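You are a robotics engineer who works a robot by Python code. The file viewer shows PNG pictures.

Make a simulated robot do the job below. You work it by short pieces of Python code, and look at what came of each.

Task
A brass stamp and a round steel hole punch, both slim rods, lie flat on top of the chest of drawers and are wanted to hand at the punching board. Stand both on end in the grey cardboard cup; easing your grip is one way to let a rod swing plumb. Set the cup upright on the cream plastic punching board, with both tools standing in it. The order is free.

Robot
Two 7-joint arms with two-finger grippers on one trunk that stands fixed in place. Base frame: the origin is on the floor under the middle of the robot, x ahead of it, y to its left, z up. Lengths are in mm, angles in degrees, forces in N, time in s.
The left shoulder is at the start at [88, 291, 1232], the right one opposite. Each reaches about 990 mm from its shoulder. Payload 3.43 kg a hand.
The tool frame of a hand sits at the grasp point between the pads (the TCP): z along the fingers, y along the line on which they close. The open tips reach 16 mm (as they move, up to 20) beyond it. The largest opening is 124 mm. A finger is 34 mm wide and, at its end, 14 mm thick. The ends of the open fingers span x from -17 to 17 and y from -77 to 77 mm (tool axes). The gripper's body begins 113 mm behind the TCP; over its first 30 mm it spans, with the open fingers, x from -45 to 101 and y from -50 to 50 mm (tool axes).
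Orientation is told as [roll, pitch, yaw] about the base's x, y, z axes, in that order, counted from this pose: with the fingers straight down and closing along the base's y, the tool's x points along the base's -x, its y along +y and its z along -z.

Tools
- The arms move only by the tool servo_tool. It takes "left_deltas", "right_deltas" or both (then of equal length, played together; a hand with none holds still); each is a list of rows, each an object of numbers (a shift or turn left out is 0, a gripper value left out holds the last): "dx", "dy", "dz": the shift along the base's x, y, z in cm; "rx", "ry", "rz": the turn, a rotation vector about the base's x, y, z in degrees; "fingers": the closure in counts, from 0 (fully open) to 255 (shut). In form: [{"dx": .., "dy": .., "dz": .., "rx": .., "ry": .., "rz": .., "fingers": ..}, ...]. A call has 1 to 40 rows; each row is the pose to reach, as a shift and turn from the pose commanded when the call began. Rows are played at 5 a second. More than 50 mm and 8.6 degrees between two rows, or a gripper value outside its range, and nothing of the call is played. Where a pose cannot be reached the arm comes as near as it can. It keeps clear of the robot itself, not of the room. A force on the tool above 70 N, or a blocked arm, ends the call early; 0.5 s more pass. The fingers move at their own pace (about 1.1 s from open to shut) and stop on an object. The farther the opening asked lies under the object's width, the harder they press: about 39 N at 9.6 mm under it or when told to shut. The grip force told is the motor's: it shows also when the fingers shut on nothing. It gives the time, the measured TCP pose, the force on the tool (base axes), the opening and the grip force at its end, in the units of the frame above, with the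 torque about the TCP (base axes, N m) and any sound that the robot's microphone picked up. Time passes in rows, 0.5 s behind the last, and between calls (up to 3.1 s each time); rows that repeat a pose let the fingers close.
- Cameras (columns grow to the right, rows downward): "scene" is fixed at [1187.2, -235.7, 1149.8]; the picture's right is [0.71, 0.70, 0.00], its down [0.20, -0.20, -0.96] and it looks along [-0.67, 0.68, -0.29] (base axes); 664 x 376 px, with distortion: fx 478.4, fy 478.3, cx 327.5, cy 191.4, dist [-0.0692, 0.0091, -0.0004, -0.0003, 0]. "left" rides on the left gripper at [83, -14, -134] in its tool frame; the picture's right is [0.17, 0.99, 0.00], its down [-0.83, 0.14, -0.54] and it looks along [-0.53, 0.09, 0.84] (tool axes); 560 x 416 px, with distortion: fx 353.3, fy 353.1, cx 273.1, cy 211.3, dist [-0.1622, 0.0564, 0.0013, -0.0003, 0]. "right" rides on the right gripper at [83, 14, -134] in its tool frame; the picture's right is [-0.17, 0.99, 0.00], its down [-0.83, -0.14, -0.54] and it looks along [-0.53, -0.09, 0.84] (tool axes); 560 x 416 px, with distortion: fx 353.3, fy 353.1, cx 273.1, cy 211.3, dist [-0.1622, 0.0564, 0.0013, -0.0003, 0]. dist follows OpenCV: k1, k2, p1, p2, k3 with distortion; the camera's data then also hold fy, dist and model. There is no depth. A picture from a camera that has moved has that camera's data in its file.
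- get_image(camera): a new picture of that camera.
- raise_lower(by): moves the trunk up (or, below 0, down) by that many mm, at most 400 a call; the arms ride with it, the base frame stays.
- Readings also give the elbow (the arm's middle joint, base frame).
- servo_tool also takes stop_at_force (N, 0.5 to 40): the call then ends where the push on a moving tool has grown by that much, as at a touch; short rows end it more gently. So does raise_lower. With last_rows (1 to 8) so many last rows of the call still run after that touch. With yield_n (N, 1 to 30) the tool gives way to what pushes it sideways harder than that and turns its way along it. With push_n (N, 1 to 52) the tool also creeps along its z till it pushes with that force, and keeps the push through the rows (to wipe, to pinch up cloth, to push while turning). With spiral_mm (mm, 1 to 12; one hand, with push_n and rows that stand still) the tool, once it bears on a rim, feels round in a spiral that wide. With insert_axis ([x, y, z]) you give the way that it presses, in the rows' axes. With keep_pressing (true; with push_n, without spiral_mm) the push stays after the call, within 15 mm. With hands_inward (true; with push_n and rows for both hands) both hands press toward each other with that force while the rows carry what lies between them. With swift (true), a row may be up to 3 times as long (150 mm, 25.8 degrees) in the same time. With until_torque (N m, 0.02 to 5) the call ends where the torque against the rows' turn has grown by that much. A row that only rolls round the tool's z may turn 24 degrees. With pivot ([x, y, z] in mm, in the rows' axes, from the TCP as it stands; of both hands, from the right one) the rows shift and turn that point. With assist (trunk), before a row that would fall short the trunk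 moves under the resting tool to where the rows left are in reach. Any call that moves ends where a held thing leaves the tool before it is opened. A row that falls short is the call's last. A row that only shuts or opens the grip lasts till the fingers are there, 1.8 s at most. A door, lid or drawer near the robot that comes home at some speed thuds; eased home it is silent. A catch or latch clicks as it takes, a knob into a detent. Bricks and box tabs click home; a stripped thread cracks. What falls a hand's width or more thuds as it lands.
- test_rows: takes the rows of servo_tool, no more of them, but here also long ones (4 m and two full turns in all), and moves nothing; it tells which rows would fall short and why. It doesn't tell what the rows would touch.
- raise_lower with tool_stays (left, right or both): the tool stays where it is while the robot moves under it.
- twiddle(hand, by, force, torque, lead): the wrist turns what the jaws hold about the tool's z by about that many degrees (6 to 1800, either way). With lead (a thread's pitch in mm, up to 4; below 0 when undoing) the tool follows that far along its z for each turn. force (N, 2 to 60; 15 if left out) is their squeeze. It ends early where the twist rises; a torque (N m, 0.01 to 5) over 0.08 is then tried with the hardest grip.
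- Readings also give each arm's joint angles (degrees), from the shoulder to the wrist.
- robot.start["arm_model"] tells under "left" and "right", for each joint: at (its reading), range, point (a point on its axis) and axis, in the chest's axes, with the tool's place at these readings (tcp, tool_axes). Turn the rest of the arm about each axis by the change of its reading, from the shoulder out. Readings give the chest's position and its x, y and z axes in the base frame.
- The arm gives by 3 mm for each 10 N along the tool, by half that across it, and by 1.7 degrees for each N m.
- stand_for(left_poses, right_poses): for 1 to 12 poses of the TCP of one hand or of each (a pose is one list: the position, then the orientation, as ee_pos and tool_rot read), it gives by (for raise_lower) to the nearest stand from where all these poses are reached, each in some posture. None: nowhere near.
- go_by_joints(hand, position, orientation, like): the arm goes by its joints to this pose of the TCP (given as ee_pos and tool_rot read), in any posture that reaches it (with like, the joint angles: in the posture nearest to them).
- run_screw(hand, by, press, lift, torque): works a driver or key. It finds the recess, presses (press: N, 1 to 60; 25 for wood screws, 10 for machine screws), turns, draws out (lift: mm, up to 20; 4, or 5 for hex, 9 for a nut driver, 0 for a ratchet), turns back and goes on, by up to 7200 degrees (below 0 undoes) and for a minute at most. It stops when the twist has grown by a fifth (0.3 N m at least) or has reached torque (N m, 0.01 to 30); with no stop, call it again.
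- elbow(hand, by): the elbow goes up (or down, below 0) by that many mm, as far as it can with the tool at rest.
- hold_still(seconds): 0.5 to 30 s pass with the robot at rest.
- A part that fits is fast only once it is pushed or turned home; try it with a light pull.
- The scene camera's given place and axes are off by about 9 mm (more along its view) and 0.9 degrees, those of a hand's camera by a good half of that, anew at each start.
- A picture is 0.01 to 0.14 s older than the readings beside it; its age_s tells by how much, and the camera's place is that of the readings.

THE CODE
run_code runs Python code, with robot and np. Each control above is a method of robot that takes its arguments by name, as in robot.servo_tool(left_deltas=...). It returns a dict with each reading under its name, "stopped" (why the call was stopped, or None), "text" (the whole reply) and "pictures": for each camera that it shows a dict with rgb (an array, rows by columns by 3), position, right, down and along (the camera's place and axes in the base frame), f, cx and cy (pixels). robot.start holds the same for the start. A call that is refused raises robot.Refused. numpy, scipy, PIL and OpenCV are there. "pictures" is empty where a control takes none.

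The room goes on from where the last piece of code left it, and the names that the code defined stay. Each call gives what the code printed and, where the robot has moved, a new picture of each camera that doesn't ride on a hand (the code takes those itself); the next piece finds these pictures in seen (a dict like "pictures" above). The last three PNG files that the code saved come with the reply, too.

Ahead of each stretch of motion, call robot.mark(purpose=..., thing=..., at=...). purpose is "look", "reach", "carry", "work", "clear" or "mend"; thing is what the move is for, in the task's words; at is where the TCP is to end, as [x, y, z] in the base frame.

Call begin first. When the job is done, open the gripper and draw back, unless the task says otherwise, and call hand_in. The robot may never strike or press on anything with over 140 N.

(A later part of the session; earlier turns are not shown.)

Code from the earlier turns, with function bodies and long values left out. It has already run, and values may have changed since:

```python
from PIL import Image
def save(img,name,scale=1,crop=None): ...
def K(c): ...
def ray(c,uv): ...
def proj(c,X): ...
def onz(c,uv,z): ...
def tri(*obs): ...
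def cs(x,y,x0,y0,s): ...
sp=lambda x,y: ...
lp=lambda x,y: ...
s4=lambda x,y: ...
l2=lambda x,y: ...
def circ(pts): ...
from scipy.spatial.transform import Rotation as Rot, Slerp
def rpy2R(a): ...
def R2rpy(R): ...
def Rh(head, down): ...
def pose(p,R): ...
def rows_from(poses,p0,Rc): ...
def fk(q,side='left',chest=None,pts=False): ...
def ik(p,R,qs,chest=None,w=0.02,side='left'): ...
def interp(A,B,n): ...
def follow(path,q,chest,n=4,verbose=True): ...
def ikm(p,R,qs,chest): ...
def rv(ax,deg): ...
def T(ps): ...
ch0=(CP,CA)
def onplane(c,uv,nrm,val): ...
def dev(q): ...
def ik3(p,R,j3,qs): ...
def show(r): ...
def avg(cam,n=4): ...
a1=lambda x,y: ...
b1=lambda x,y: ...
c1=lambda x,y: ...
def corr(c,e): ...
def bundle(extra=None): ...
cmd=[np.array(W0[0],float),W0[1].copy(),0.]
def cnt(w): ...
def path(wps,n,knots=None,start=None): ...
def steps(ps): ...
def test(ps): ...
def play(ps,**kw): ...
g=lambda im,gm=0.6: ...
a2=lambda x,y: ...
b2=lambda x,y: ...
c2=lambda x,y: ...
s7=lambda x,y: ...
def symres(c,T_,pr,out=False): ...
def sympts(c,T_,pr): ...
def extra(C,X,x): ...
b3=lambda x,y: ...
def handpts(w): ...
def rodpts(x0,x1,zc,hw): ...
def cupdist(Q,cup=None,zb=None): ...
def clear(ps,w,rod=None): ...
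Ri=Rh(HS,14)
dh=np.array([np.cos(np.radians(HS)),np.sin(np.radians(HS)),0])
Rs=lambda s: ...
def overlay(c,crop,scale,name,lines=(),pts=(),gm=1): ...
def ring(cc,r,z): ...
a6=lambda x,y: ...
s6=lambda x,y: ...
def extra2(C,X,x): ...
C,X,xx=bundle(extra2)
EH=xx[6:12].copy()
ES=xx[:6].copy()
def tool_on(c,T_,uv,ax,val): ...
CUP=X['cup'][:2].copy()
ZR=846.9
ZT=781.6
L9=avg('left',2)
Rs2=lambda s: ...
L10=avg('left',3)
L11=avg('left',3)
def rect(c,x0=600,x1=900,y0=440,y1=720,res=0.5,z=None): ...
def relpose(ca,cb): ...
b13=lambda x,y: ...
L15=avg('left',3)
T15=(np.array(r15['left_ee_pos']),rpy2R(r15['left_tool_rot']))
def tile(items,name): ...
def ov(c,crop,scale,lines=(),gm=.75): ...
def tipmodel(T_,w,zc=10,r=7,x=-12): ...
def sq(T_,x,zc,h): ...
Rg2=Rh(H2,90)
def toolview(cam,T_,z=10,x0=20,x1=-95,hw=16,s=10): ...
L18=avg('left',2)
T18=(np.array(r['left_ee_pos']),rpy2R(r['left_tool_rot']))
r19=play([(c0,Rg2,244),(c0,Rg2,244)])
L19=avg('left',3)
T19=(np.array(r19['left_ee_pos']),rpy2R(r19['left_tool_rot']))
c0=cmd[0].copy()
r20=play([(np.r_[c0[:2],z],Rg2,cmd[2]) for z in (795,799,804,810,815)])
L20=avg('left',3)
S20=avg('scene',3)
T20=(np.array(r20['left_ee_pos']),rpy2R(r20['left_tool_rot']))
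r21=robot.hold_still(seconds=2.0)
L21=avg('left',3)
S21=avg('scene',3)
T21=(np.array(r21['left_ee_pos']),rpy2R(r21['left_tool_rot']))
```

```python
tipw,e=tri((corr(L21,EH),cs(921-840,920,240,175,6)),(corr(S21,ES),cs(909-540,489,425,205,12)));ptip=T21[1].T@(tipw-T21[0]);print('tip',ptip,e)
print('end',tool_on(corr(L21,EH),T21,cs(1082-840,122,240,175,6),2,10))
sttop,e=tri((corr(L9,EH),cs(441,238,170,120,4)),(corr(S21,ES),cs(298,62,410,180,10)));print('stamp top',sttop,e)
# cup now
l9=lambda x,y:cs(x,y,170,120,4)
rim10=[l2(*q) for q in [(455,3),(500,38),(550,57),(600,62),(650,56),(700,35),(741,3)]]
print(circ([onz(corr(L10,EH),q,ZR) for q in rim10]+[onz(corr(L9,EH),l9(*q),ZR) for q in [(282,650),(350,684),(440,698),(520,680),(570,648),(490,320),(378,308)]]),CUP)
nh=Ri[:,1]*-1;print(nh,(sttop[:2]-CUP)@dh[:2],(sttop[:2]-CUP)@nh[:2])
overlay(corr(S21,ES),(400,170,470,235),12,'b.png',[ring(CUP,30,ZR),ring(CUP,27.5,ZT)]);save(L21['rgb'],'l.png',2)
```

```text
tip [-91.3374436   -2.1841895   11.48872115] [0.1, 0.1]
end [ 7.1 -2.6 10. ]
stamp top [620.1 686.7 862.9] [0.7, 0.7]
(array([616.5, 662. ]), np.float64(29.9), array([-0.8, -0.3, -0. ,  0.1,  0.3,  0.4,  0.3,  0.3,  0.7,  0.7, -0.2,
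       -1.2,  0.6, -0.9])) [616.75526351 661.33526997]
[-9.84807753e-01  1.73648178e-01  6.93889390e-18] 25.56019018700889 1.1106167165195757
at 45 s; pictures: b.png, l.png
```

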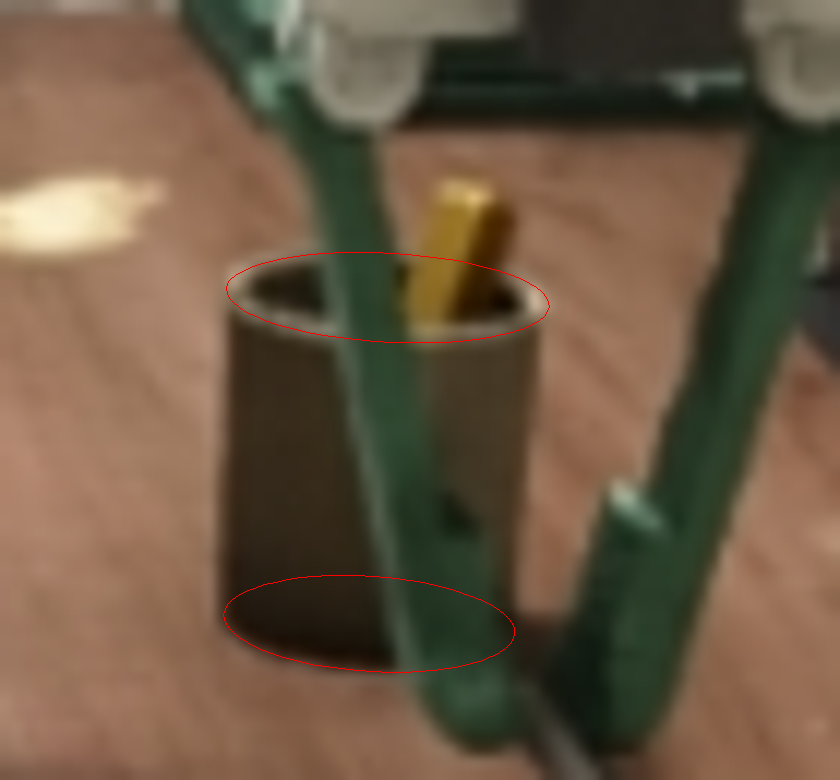

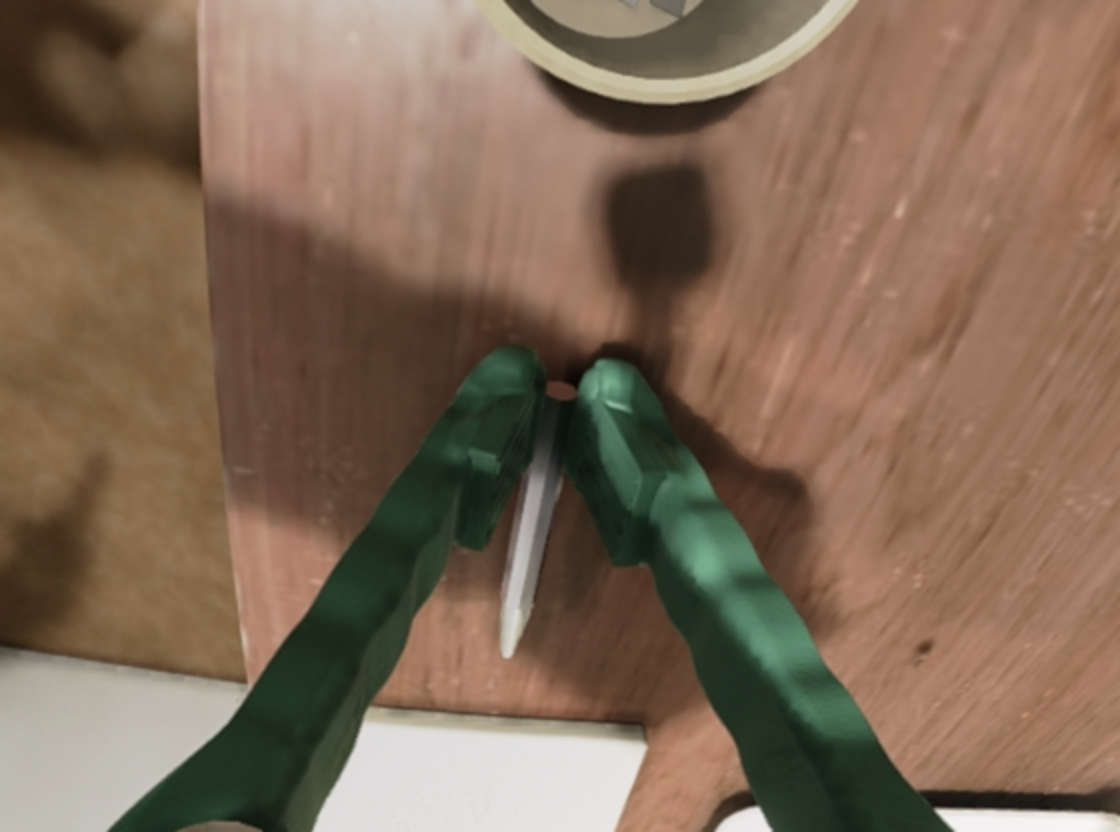

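```python
CUP=np.array([616.5,661.6]);ptip=np.array([-91.3,-1.5,11.5])
Rp=Rh(62,10);prod=np.vstack([rodpts(-66,7,11,4.3),rodpts(-91.3,-66,11.5,2)])
sl3=Slerp([0,1],Rot.from_matrix([Rg2,Rp]));Rs3=lambda s:sl3(s).as_matrix()
tip_in=np.r_[CUP,786.5]-7*dh-12*nh;tip_over=np.r_[CUP,ZR+15]-8*dh-10*nh
pp_in=tip_in-Rp@ptip;pp_over=tip_over-Rp@ptip;print(pp_in,pp_over)
psE=path([([694,591,845],Rs3(.02)),([682,598,900],Rs3(.3)),([660,620,950],Rs3(.72)),(pp_over,Rp)],24)
print(steps(psE),test(psE+[(pp_in,Rp)]));clear(psE+[(pp_in,Rp)],8,prod)
```

```text
[630.55271505 655.91704401 878.40990189] [628.40945136 655.27953261 953.80990189]
(np.float64(13.4), np.float64(6.2)) every row is in reach
[697.5 590.7 820.4] hand: cup 60.9 table 18.7 | rod: cup 71.6 low 804.9
[696.1 590.8 831.3] hand: cup 59.7 table 29.4 | rod: cup 70.0 low 815.3
[694.1 591.  844.5] hand: cup 57.8 table 42.2 | rod: cup 67.8 low 827.6
[692.  591.4 856.2] hand: cup 55.1 table 53.1 | rod: cup 65.2 low 837.4
[689.7 592.3 868.1] hand: cup 51.2 table 63.5 | rod: cup 62.2 low 844.9
[687.7 593.6 877.9] hand: cup 48.4 table 71.8 | rod: cup 60.9 low 848.6
[685.8 595.1 886.4] hand: cup 47.6 table 78.8 | rod: cup 61.0 low 850.3
[683.7 596.7 894.3] hand: cup 48.9 table 85.3 | rod: cup 62.3 low 851.5
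[681.4 598.4 902. ] hand: cup 52.3 table 92.1 | rod: cup 64.9 low 853.3
[679.  600.3 910.1] hand: cup 57.9 table 99.5 | rod: cup 69.0 low 855.9
[676.6 602.5 918.3] hand: cup 64.0 table 107.2 | rod: cup 74.3 low 858.6
[674.2 604.9 926.3] hand: cup 68.1 table 114.9 | rod: cup 78.7 low 861.4
[671.7 607.5 933.6] hand: cup 69.8 table 122.2 | rod: cup 80.6 low 863.9
[668.9 610.5 940. ] hand: cup 72.1 table 128.9 | rod: cup 79.7 low 865.8
[665.9 613.8 945.2] hand: cup 74.4 table 134.5 | rod: cup 75.8 low 866.9
[662.5 617.4 948.7] hand: cup 76.2 table 138.7 | rod: cup 69.0 low 866.9
[658.7 621.4 950.4] hand: cup 77.2 table 141.2 | rod: cup 60.6 low 865.5
[654.  626.4 951.5] hand: cup 78.5 table 143.4 | rod: cup 50.0 low 864.0
[648.6 632.4 952.4] hand: cup 80.7 table 145.6 | rod: cup 36.0 low 863.0
[642.5 639.3 953.2] hand: cup 83.4 table 147.8 | rod: cup 22.5 low 862.2
[637.  645.5 953.6] hand: cup 85.4 table 149.6 | rod: cup 15.4 low 861.8
[632.7 650.4 953.7] hand: cup 86.4 table 150.6 | rod: cup 15.2 low 861.6
[629.9 653.6 953.8] hand: cup 86.8 table 148.5 | rod: cup 16.9 low 861.6
[628.4 655.3 953.8] hand: cup 87.0 table 147.5 | rod: cup 18.5 low 861.6
[630.6 655.9 878.4] hand: cup 11.6 table 72.1 | rod: cup 4.2 low 786.2
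at 45 s; pictures: scene
```

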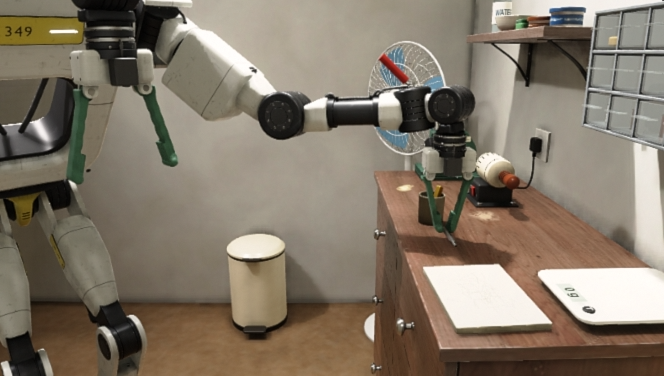

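```python
psE2=path([([695,591,832],Rs3(.04)),([688,594,868],Rs3(.3)),([671,607,922],Rs3(.68)),([650,630,951],Rs3(.9)),(pp_over,Rp)],24)
t_=test(psE2);dmin=min(cupdist(p[0]+prod@p[1].T) for p in psE2);zmin=min((p[0]+prod@p[1].T)[:,2].min() for p in psE2)
print(steps(psE2),t_,dmin,zmin)
use=psE2 if t_.startswith('every') and dmin>12 and zmin>800 else psE
robot.mark(purpose='carry',thing='steel hole punch',at=list(map(float,pp_over)))
r22=play(use)
L22=avg('left',3);S22=avg('scene',3);T22=(np.array(r22['left_ee_pos']),rpy2R(r22['left_tool_rot']))
overlay(corr(L22,EH),(180,170,330,400),5,'a.png',[ring(CUP,30,ZR)],[T22[0]+T22[1]@ptip,tip_in,sttop])
overlay(corr(S22,ES),(400,130,470,235),9,'b.png',[ring(CUP,30,ZR)],[T22[0]+T22[1]@ptip])
```

```text
(np.float64(10.9), np.float64(5.7)) every row is in reach 14.876875603696165 802.8625681927458
stopped: None t 50.6
   left_ee_pos [629.3, 655.9, 954.0]
   left_tool_rot [-0.9, 80.1, -118.8]
   left_force [-0.1, -0.5, -0.4]
   left_torque [-0.01, -0.02, 0.03]
   left_opening 7.8
   left_gripper_force 16.3
   left_joint angles [81.7, 61.2, -64.4, 99.4, -55.6, -100.6, -25.9]
   left_elbow [260.4, 612.1, 1110.0]
   chest position [71.0, 0.3, 1242.3]
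at 51 s; pictures: scene, a.png, b.png
```

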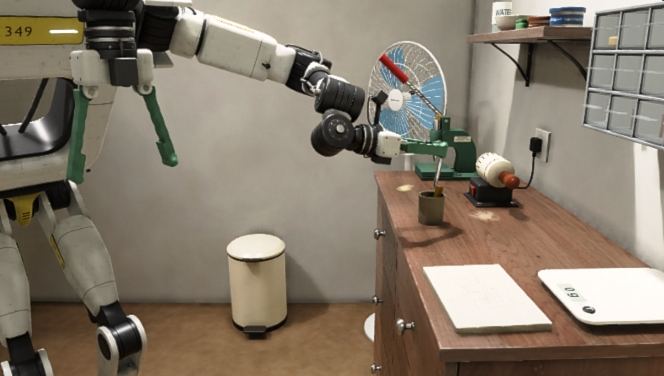

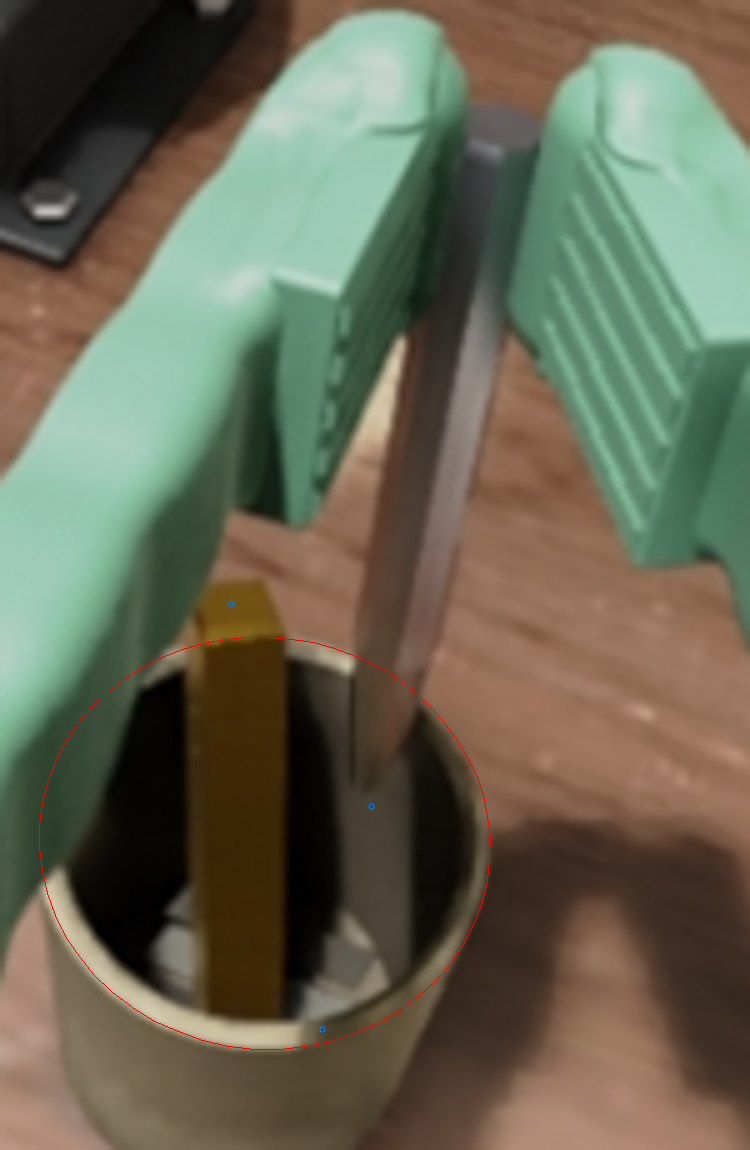

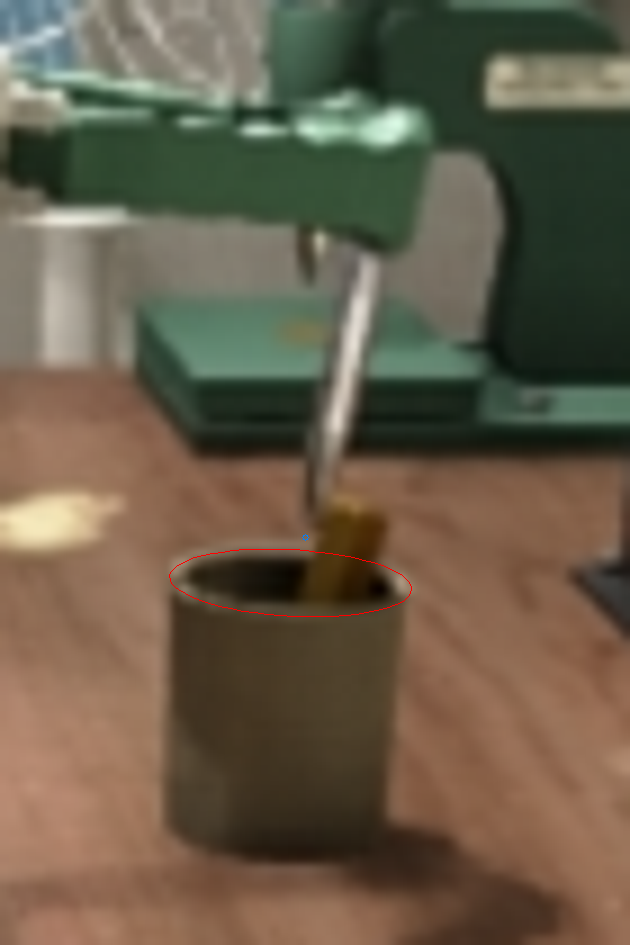

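```python
tipw,e=tri((corr(L22,EH),cs(365,791,180,170,5)),(corr(S22,ES),cs(315,522,400,130,9)));pt2=T22[1].T@(tipw-T22[0]);print(pt2,e)
ptip2=np.array([-91.3,-1.8,np.clip((11.5+pt2[2])/2,11,14)])
pp_in=tip_in-Rp@ptip2
robot.mark(purpose='carry',thing='steel hole punch',at=list(map(float,pp_in)))
ps=path([(pp_in+[0,0,12]-1*dh,Rp)],8)
r23=play(ps)
L23=avg('left',3);S23=avg('scene',3);T23=(np.array(r23['left_ee_pos']),rpy2R(r23['left_tool_rot']))
overlay(corr(L23,EH),(170,150,350,380),5,'a.png',[ring(CUP,30,ZR)],[T23[0]+T23[1]@ptip2,tip_in,sttop],gm=.7)
overlay(corr(S23,ES),(400,150,470,235),10,'b.png',[ring(CUP,30,ZR)])
```

```text
[-88.03862766  -2.20257986  12.67117526] [1.3, 1.3]
stopped: None t 52.5
   left_ee_pos [629.8, 653.9, 892.2]
   left_tool_rot [-0.6, 80.0, -118.6]
   left_force [0.8, 0.1, -0.8]
   left_torque [0.02, -0.02, 0.0]
   left_opening 7.8
   left_gripper_force 16.6
   left_joint angles [88.2, 57.2, -81.0, 91.4, -56.9, -98.0, -13.2]
   left_elbow [287.8, 598.1, 1108.6]
   chest position [71.0, 0.2, 1242.3]
at 52 s; pictures: scene, a.png, b.png
```

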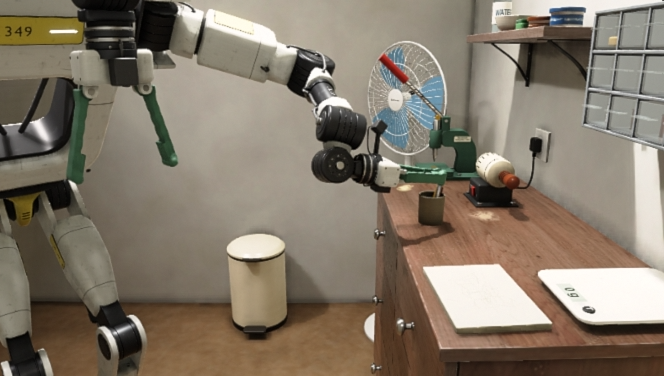

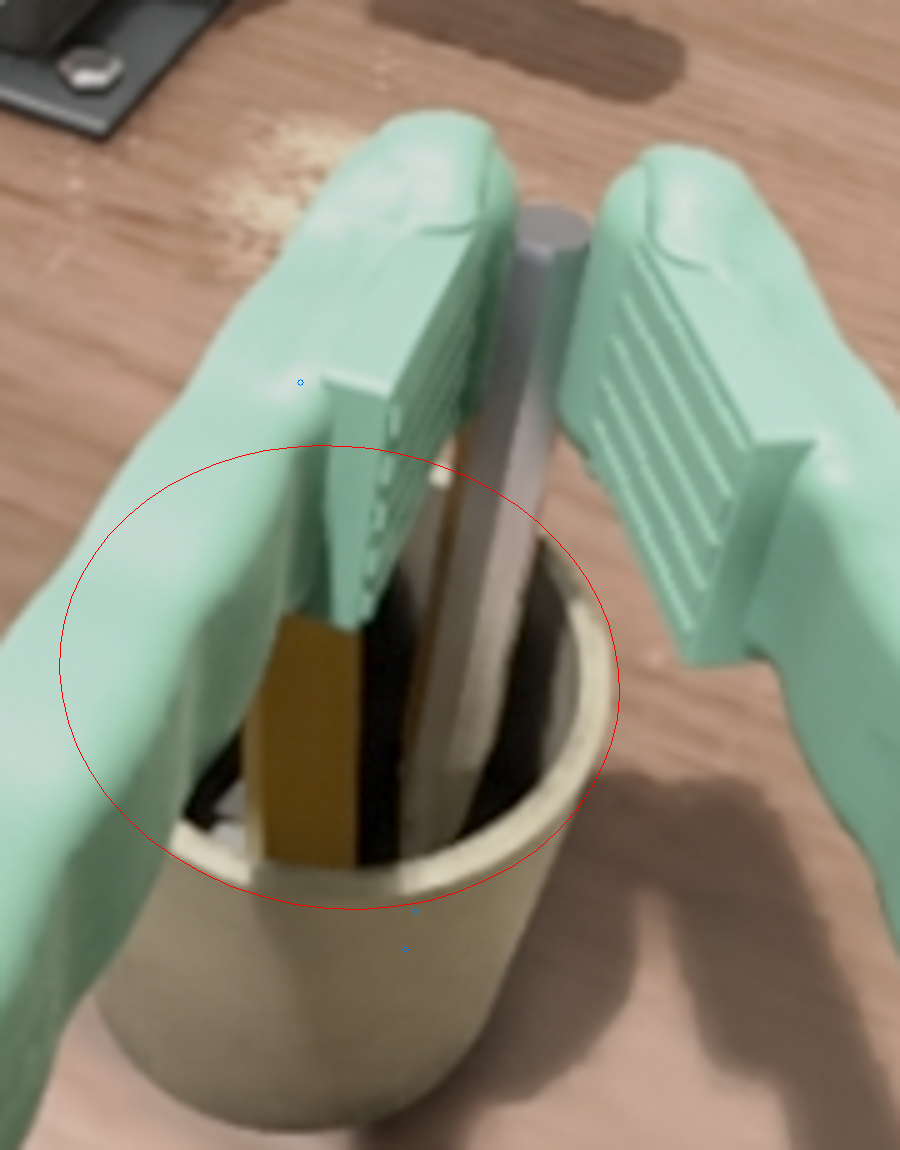

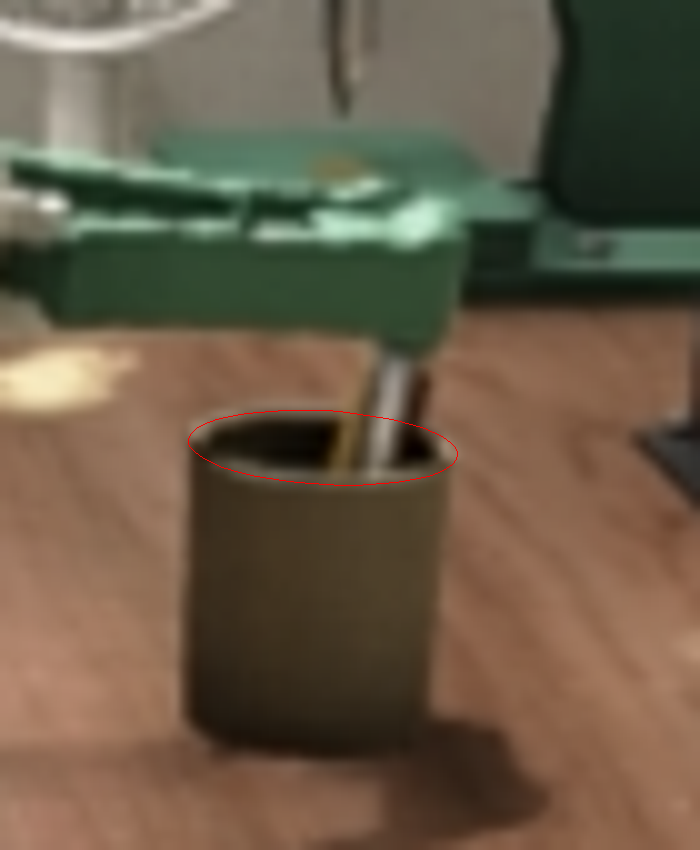

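```python
c0=cmd[0].copy()
ps=[(c0+[0,0,-d]+0.8*nh,Rp,cmd[2]) for d in (4,7.5,10,11.7,13,14)]
r=robot.servo_tool(left_deltas=rows_from([p[:2] for p in ps],cmd[0],cmd[1]),stop_at_force=2.0);show(r)
cmd[0]=c0+0.8*nh+[0,0,r['left_ee_pos'][2]-892.2] if r['stopped'] else ps[-1][0]
if r['left_ee_pos'][2]<885:
    robot.mark(purpose='clear',thing='steel hole punch',at=list(map(float,cmd[0])))
    r24=play([(cmd[0].copy(),Rp,round(cnt(16)))])
L24=avg('left',3);S24=avg('scene',3)
overlay(corr(L24,EH),(170,150,350,380),5,'a.png',[ring(CUP,30,ZR)],gm=.7)
overlay(corr(S24,ES),(400,150,470,235),10,'b.png',[ring(CUP,30,ZR)])
```

```text
stopped: None t 54.0
   left_ee_pos [628.6, 654.9, 877.6]
   left_tool_rot [-0.6, 80.0, -118.6]
   left_force [-0.4, 0.1, -1.4]
   left_torque [0.0, 0.01, -0.02]
   left_opening 7.8
   left_gripper_force 16.9
   left_joint angles [89.5, 56.2, -85.1, 89.5, -56.5, -97.1, -10.5]
   left_elbow [294.1, 593.8, 1105.9]
   chest position [71.1, 0.3, 1242.3]
stopped: None t 54.6
   left_ee_pos [628.7, 654.8, 877.8]
   left_tool_rot [-0.5, 80.0, -119.0]
   left_force [-0.1, -0.2, -0.3]
   left_torque [0.02, -0.01, -0.01]
   left_opening 16.0
   left_gripper_force 0.0
   left_joint angles [90.4, 56.4, -86.5, 89.8, -56.8, -96.6, -9.7]
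   left_elbow [294.9, 592.5, 1110.1]
   chest position [71.0, 0.2, 1242.3]
at 55 s; pictures: scene, a.png, b.png
```

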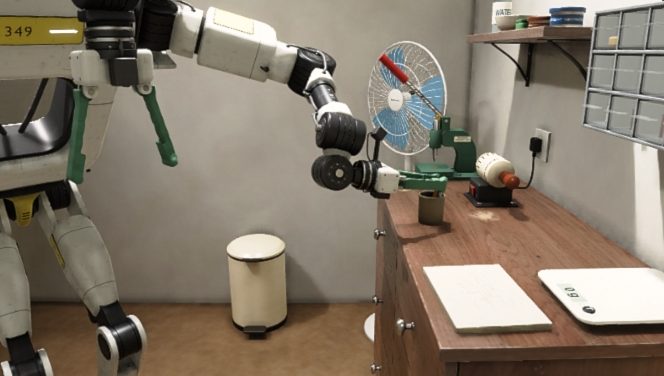

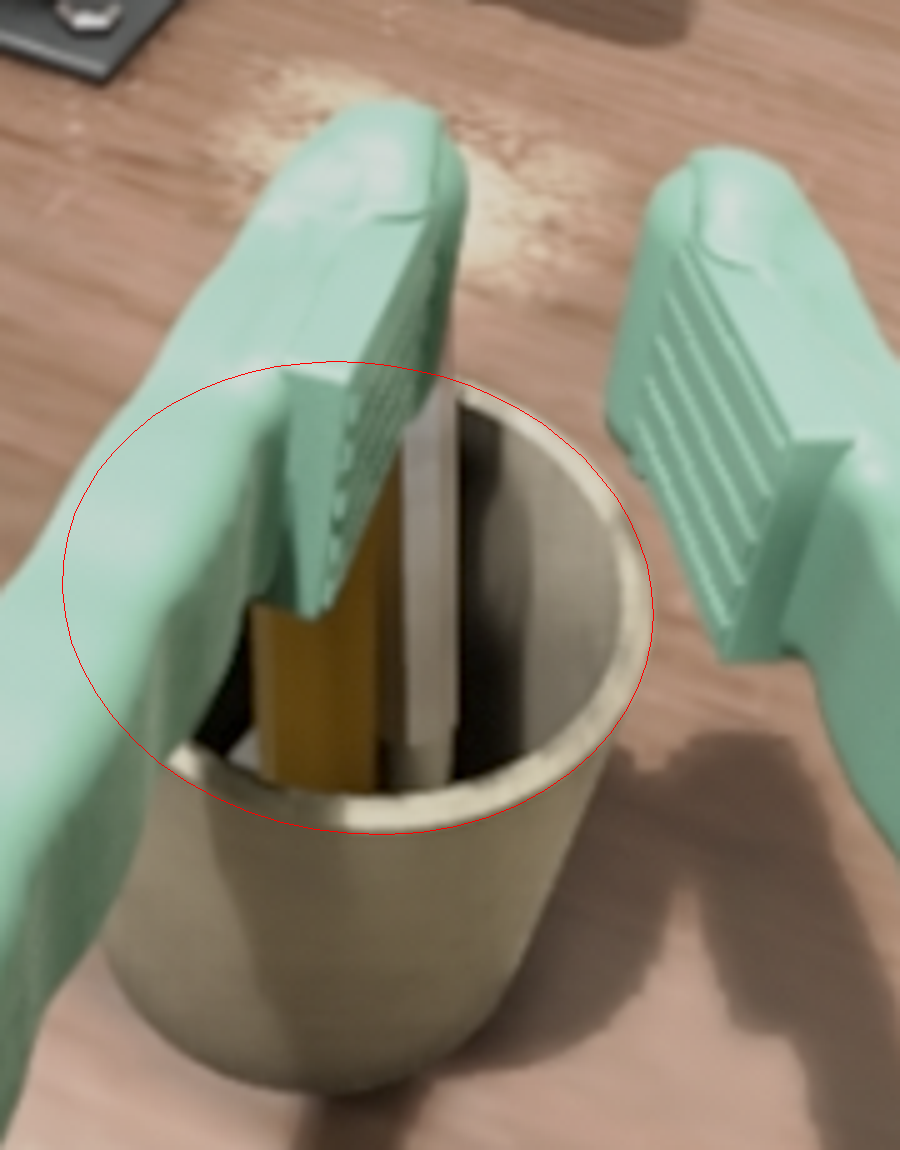

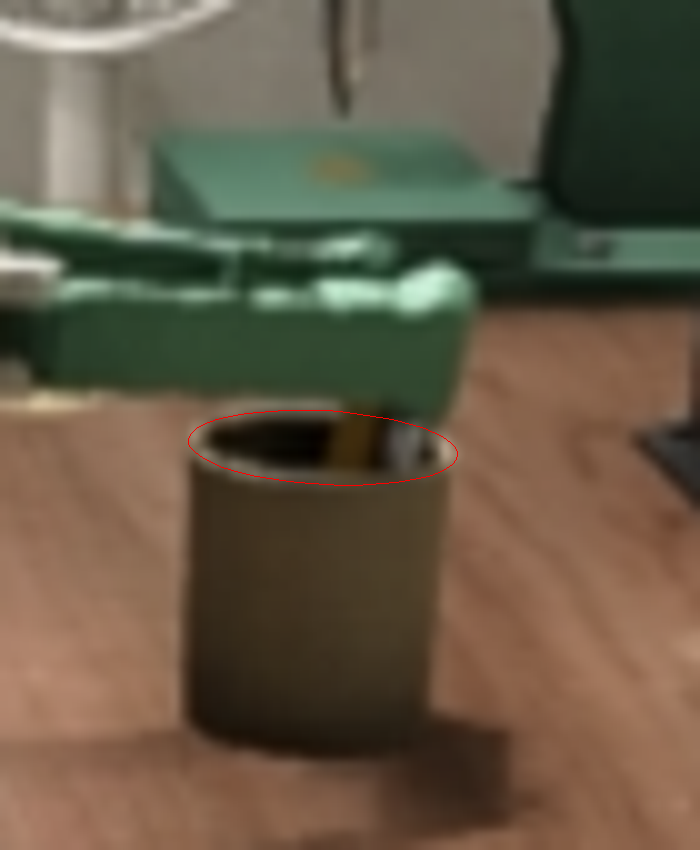

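```python
dirv=lambda a:np.array([np.cos(np.radians(a)),np.sin(np.radians(a)),0])
C3=np.r_[CUP,0]
segs=[(C3-3*dh+[0,0,787],sttop,8.1),(tip_in,C3+32*dh-9*nh+[0,0,876],5.5)]
def rodclear(p):
    H=p[0]+handpts(124*(1-p[2]/255))@p[1].T;o=[]
    for a,b,r_ in segs:
        s=np.clip((H-a)@(b-a)/((b-a)@(b-a)),0,1);o.append(np.linalg.norm(H-a-np.outer(s,b-a),axis=1).min()-r_)
    return round(min(o),1),round(cupdist(H),1),round(H[:,2].min()-ZT,1)
Rc_=Rh(0,28)
cg=C3+[0,0,826]+Rc_@[0,0,6]
BRD=np.mean([X[k] for k in('b1','b2','b3','b4')],0);print(BRD)
tgt=np.array([868.,419.]);dlt=np.r_[tgt-CUP,BRD[2]-ZT]
w1=cmd[0]-24*dirv(62)+[0,0,2]
psF=path([(w1,Rp,cmd[2]),(C3-30*dirv(45)+[0,0,877],Rh(35,18),cnt(96)),(C3-24*dirv(5)+[0,0,852],Rh(3,27),cnt(96)),(cg,Rc_,cnt(84))],18)
print(steps(psF))
for p in psF: print(p[0].round(),round(124*(1-p[2]/255)),[float(v) for v in rodclear(p)])
print(test(psF+[(cg+[0,0,40],Rc_),(cg+dlt/2+[0,0,40],Rc_),(cg+dlt+[0,0,30],Rc_),(cg+dlt,Rc_),(cg+dlt+[-90,0,50],Rc_),(cg+dlt+[-170,20,130],Rc_)]))
```

```text
[875.72416444 412.20958242 792.04354358]
(np.float64(17.0), np.float64(6.7))
[627. 648. 877.] 16 [3.0, 10.3, 70.8]
[621. 636. 878.] 16 [16.1, 11.4, 71.9]
[615. 633. 878.] 18 [21.1, 11.6, 72.4]
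[609. 634. 878.] 30 [22.7, 11.2, 74.2]
[604. 635. 878.] 50 [25.0, 10.7, 75.5]
[600. 637. 878.] 71 [28.5, 10.7, 74.7]
[597. 638. 877.] 89 [30.7, 15.4, 73.9]
[595. 640. 877.] 96 [29.8, 17.4, 73.1]
[595. 643. 876.] 96 [26.4, 16.4, 71.7]
[594. 646. 874.] 96 [22.8, 15.6, 69.2]
[593. 649. 871.] 96 [19.9, 15.5, 65.7]
[593. 653. 867.] 96 [17.3, 16.6, 61.3]
[593. 656. 862.] 96 [14.8, 17.3, 56.2]
[593. 658. 856.] 96 [14.2, 16.9, 50.2]
[595. 660. 848.] 95 [15.0, 17.3, 42.5]
[607. 661. 837.] 90 [13.3, 13.5, 30.6]
[617. 661. 827.] 86 [12.4, 10.7, 21.4]
[622. 662. 823.] 84 [12.1, 9.8, 17.2]
left hand would fall short: row 7, 8, 9, 10, 11, 12, 13, 14, 15, 16, 17, 18, 19, 20, 21, 22, 23, 24 (row 7: joint 3 at its end (1 is at the shoulder); short by 2.0 mm and 4.0 degrees; another posture of the arm reaches the last pose; with assist the robot looks for a place from which the rows are in reach)
at 55 s; pictures: scene
```

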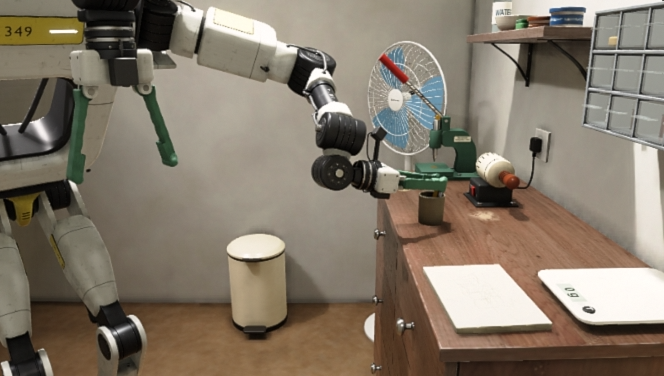

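```python
def mkF(hf,pf,pm,n=18,fr=0.45):
    Rc_=Rh(hf,pf);cg=C3+[0,0,827]+Rc_@[0,0,6];hm=62+(hf-62)*fr
    return path([(w1,Rp,cmd[2]),(C3-30*dirv(hm+8)+[0,0,878],Rh(hm,pm),cnt(96)),(C3-24*dirv(hf+4)+[0,0,853],Rh(hf+3,pf),cnt(96)),(cg,Rc_,cnt(84))],n),cg,Rc_
for hf in (0,15,25,35,45):
    for pf,pm,fr in ((28,28,.15),(35,35,.1),(28,20,.45)):
        ps,cg,Rc_=mkF(hf,pf,pm,18,fr);Rb=Rh(min(hf,15),pf)
        print(hf,pf,pm,test(ps+[(cg+[0,0,40],Rc_),(cg+dlt/2+[0,0,40],Rb),(cg+dlt+[0,0,30],Rb),(cg+dlt,Rb),(cg+dlt+[-90,0,50],Rb)])[:170])
qn=np.array(r24['left_joint angles'])
for hf in (0,15,25,35):
    for sd in ([60,70,-50,90,-40,-50,-50],[20,70,-10,90,-40,-50,-50]):
        q,e=ikm(C3+[0,0,824],Rh(hf,28),np.array(sd,float),ch0);print(hf,q.round(),round(e,1),fk(q,pts=True)[3].round())
```

```text
0 28 28 every row is in reach
0 35 35 every row is in reach
0 28 20 left hand would fall short: row 7, 8, 9, 10, 11, 12, 13, 14, 15, 16, 17, 18, 19, 20, 21, 22, 23 (row 7: joint 3 at its end (1 is at the shoulder); short by 2.0 mm and 4.0
15 28 28 every row is in reach
15 35 35 every row is in reach
15 28 20 every row is in reach
25 28 28 every row is in reach
25 35 35 every row is in reach
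25 28 20 every row is in reach
35 28 28 every row is in reach
35 35 35 every row is in reach
35 28 20 every row is in reach
45 28 28 every row is in reach
45 35 35 every row is in reach
45 28 20 every row is in reach
0 [ 44.  82. -53.  90.  14.  -5. -96.] 0.0 [ 122.  668. 1159.]
0 [ 44.  82. -53.  90.  14.  -5. -96.] 0.0 [ 122.  668. 1159.]
15 [ 45.  80. -53.  97.  15. -27. -93.] 0.0 [ 126.  665. 1147.]
15 [ 45.  80. -53.  97.  15. -27. -93.] 0.0 [ 126.  665. 1147.]
25 [ 48.  77. -56. 100.  15. -41. -91.] 0.0 [ 136.  660. 1131.]
25 [ 48.  77. -56. 100.  15. -41. -91.] 0.0 [ 136.  660. 1131.]
35 [ 53.  74. -58. 101.  14. -54. -88.] 0.0 [ 153.  652. 1113.]
35 [ 53.  74. -58. 101.  14. -54. -88.] 0.0 [ 153.  652. 1113.]
at 55 s; pictures: scene
```

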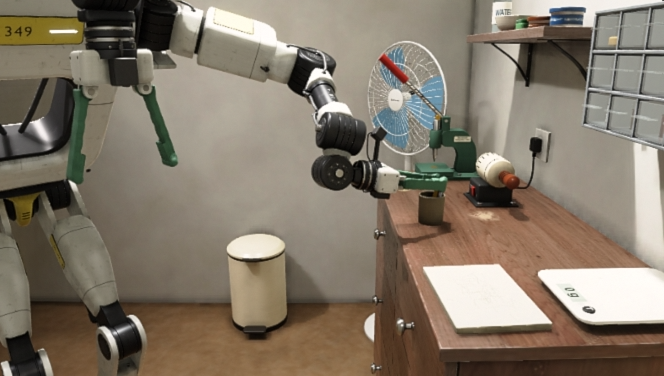

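```python
psF,cg,Rc_=mkF(10,30,29,20,.15)
cl=np.array([rodclear(p) for p in psF]);print(steps(psF),cl[1:].min(0),cg)
t_=test(psF+[(cg+[0,0,40],Rc_),(cg+dlt/2+[0,0,40],Rc_),(cg+dlt+[0,0,30],Rc_),(cg+dlt,Rc_),(cg+dlt+[-90,0,50],Rc_)]);print(t_)
assert t_.startswith('every') and cl[1:].min()>8 and steps(psF)[1]<8.5
robot.mark(purpose='reach',thing='grey cardboard cup',at=list(map(float,cg)))
r25=play(psF)
L25=avg('left',3);S25=avg('scene',3);T25=(np.array(r25['left_ee_pos']),rpy2R(r25['left_tool_rot']))
overlay(corr(L25,EH),(0,0,560,416),2,'a.png',[ring(CUP,30,ZR)],gm=.8)
overlay(corr(S25,ES),(380,140,480,240),9,'b.png',[ring(CUP,30,ZR)])
```

```text
(np.float64(15.8), np.float64(6.3)) [13.3  9.1 17.7] [621.61721119 662.5023024  824.        ]
every row is in reach
stopped: None t 58.9
   left_ee_pos [620.3, 663.5, 824.0]
   left_tool_rot [-0.3, 59.9, -170.1]
   left_force [0.7, 0.9, -0.3]
   left_torque [-0.02, -0.01, 0.03]
   left_opening 85.6
   left_gripper_force 0.0
   left_joint angles [75.4, 82.8, -87.5, 94.9, 13.9, -20.4, -88.2]
   left_elbow [142.5, 666.0, 1176.3]
   chest position [71.0, 0.3, 1242.7]
at 59 s; pictures: scene, a.png, b.png
```

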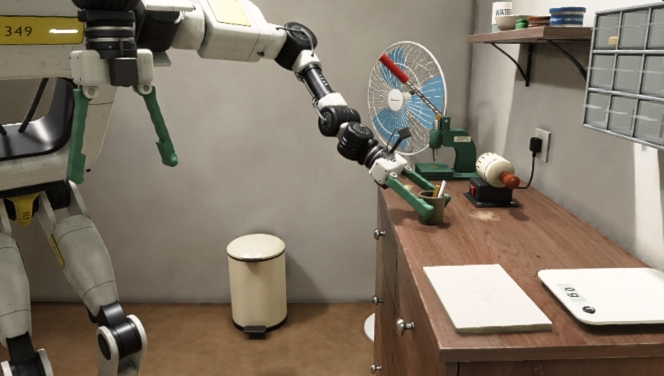

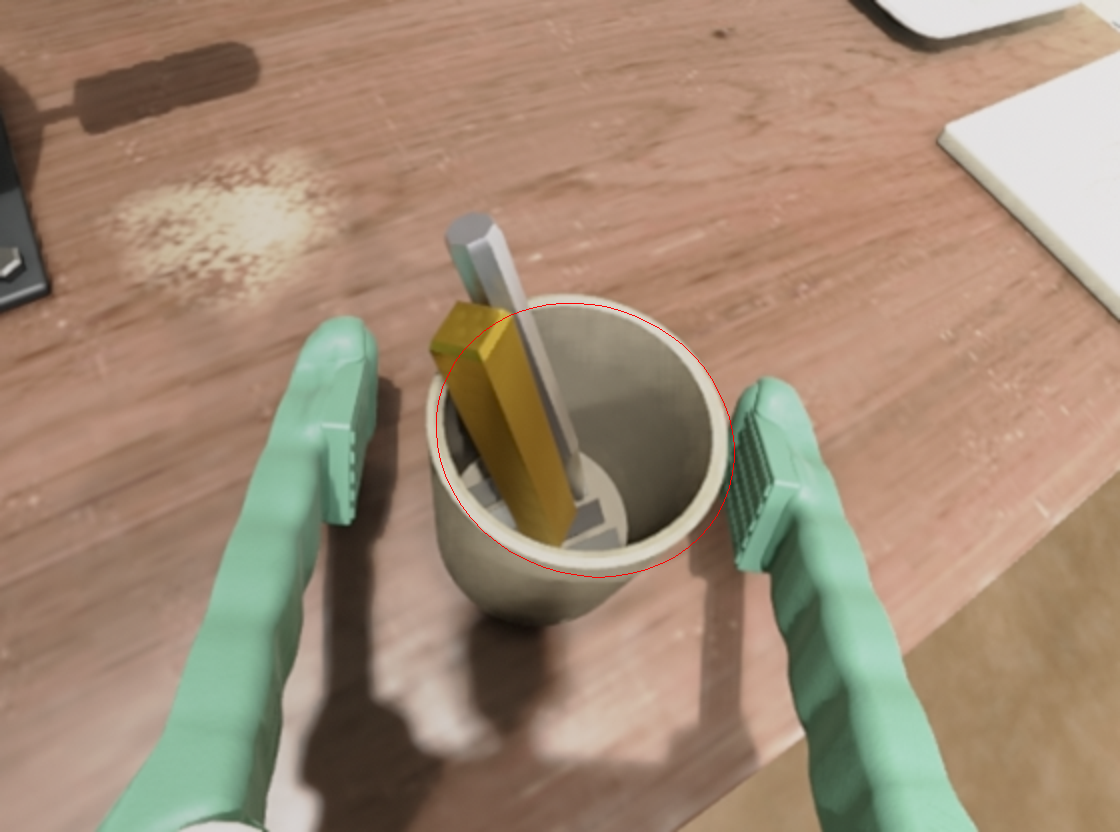

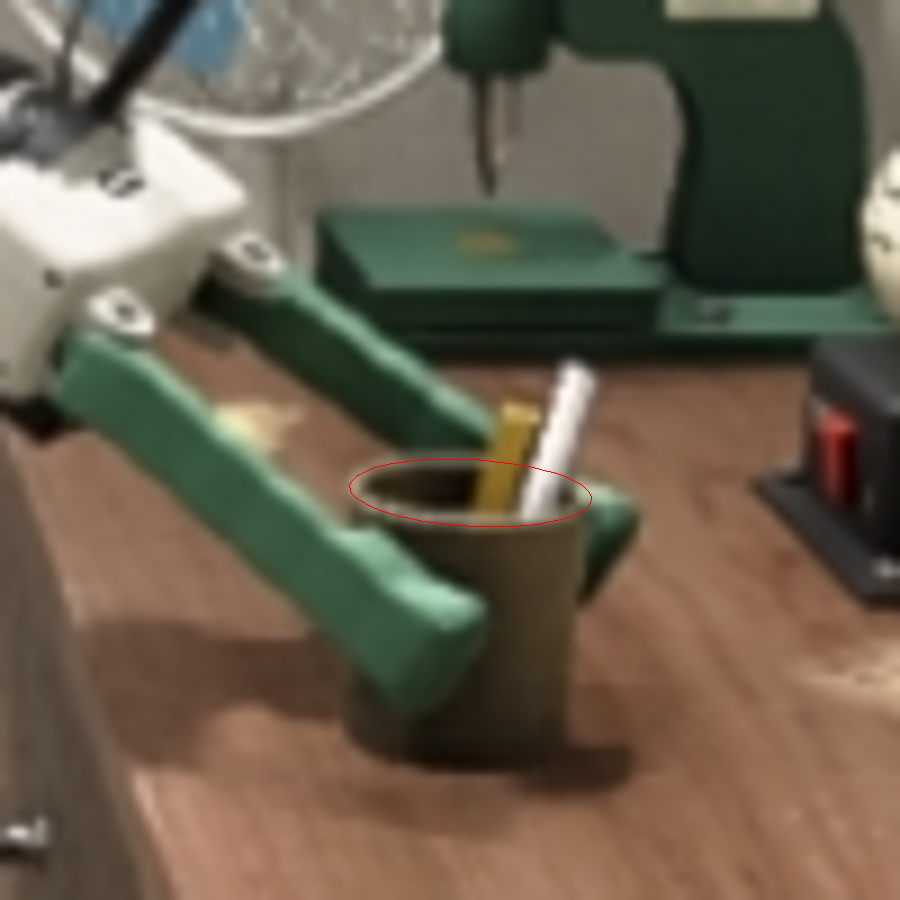

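```python
c=corr(L25,EH)
rim25=[l2(*q) for q in [(426,415),(440,480),(490,540),(590,570),(670,548),(715,500),(729,440),(712,375),(660,320),(570,295),(530,299)]]
cc=circ([onz(c,q,ZR) for q in rim25]);print(cc)
ct=T25[1].T@(np.r_[cc[0],827]-T25[0]);print('cup axis in tool',ct)
c0=cmd[0]+Rc_[:,1]*np.clip(ct[1]+1.2,-3,3)+dirv(10)*np.clip(ct[2]+6,-3,3);print(c0-cmd[0])
r26=play([(c0,Rc_,round(cnt(74))),(c0,Rc_,round(cnt(64))),(c0,Rc_,round(cnt(54.5))),(c0,Rc_,round(cnt(54.5)))])
L26=avg('left',3);S26=avg('scene',2);T26=(np.array(r26['left_ee_pos']),rpy2R(r26['left_tool_rot']))
overlay(corr(L26,EH),(0,0,560,416),2,'a.png',[ring(cc[0],30,ZR)],gm=.8)
overlay(corr(S26,ES),(380,140,480,240),9,'b.png',[ring(CUP,30,ZR)])
```

```text
(array([617.8, 663.3]), np.float64(30.6), array([ 0. ,  0.2,  0.4, -0.1, -0.3, -0.3, -0.2,  0.4,  0.7, -0.4, -0.5]))
cup axis in tool [ 1.34310214 -0.25198726 -3.66368381]
[ 2.46544298 -0.52791325  0.        ]
stopped: None t 60.2
   left_ee_pos [623.9, 662.5, 824.1]
   left_tool_rot [-0.2, 59.9, -170.1]
   left_force [-0.3, 0.4, 0.0]
   left_torque [-0.03, 0.01, 0.03]
   left_opening 54.3
   left_gripper_force 0.7
   left_joint angles [75.6, 82.5, -87.3, 94.8, 13.5, -20.6, -88.2]
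   left_elbow [148.5, 668.7, 1172.0]
   chest position [71.0, 0.2, 1242.7]
at 60 s; pictures: scene, a.png, b.png
```

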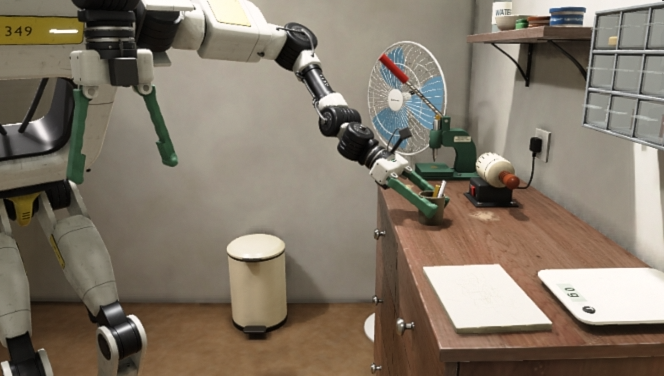

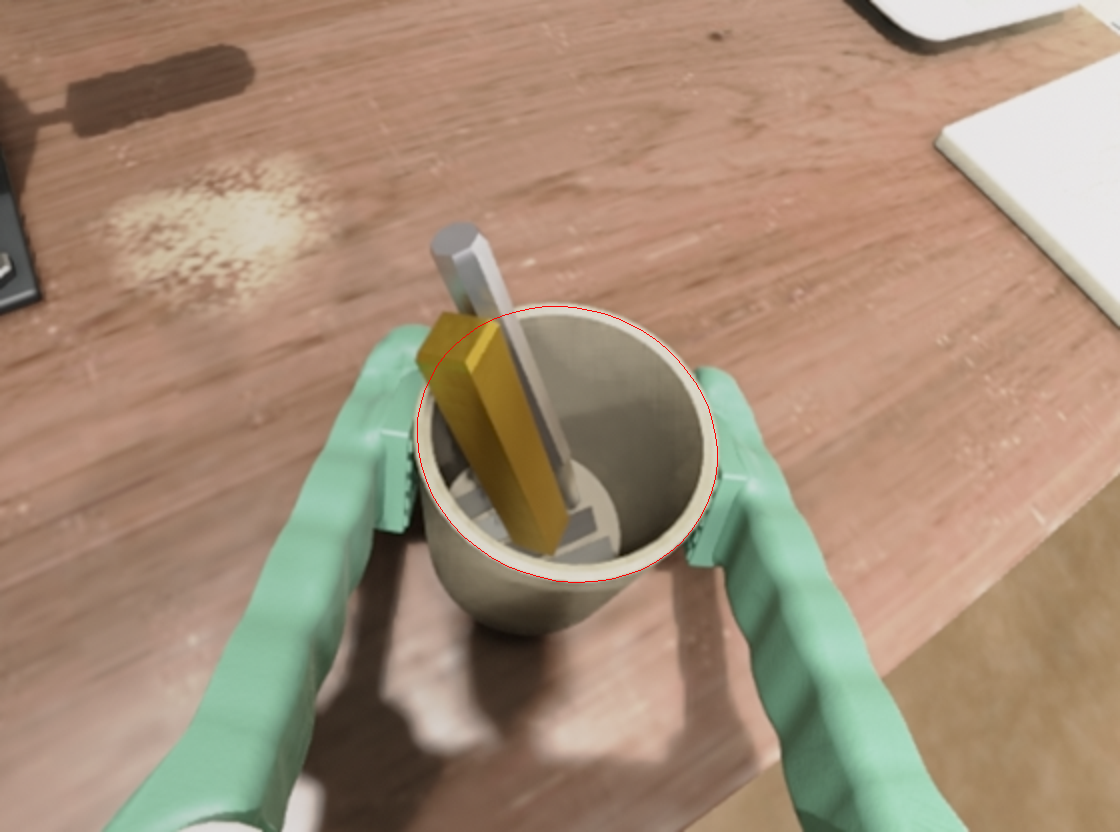

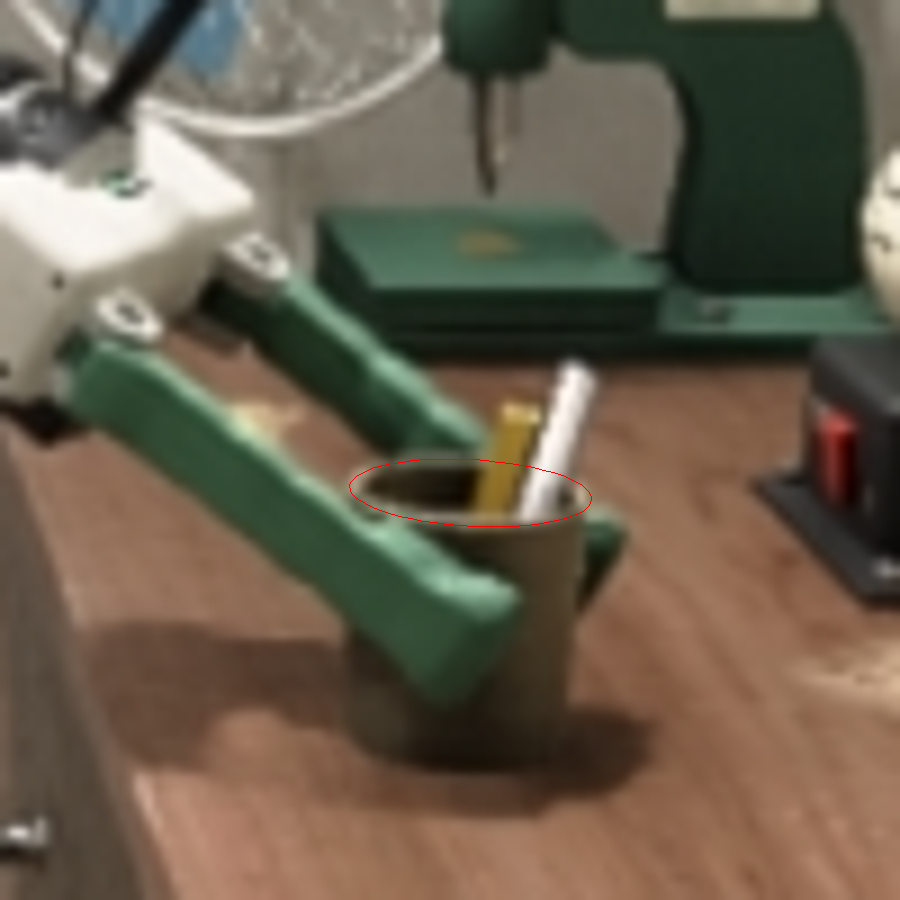

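```python
r27=play([(cmd[0].copy(),Rc_,round(cnt(49)))])
L27=avg('left',3);S27=avg('scene',2);T27=(np.array(r27['left_ee_pos']),rpy2R(r27['left_tool_rot']))
overlay(corr(L27,EH),(0,0,560,416),2,'a.png',[ring(cc[0],30,ZR)],gm=.8)
```

```text
stopped: None t 61.0
   left_ee_pos [623.9, 662.5, 824.1]
   left_tool_rot [-0.2, 59.9, -170.1]
   left_force [-0.3, 0.1, 1.1]
   left_torque [0.01, -0.02, 0.02]
   left_opening 53.9
   left_gripper_force 16.7
   left_joint angles [75.6, 82.5, -87.2, 94.7, 13.5, -20.6, -88.1]
   left_elbow [148.5, 668.7, 1172.0]
   chest position [71.0, 0.2, 1242.7]
at 61 s; pictures: scene, a.png
```

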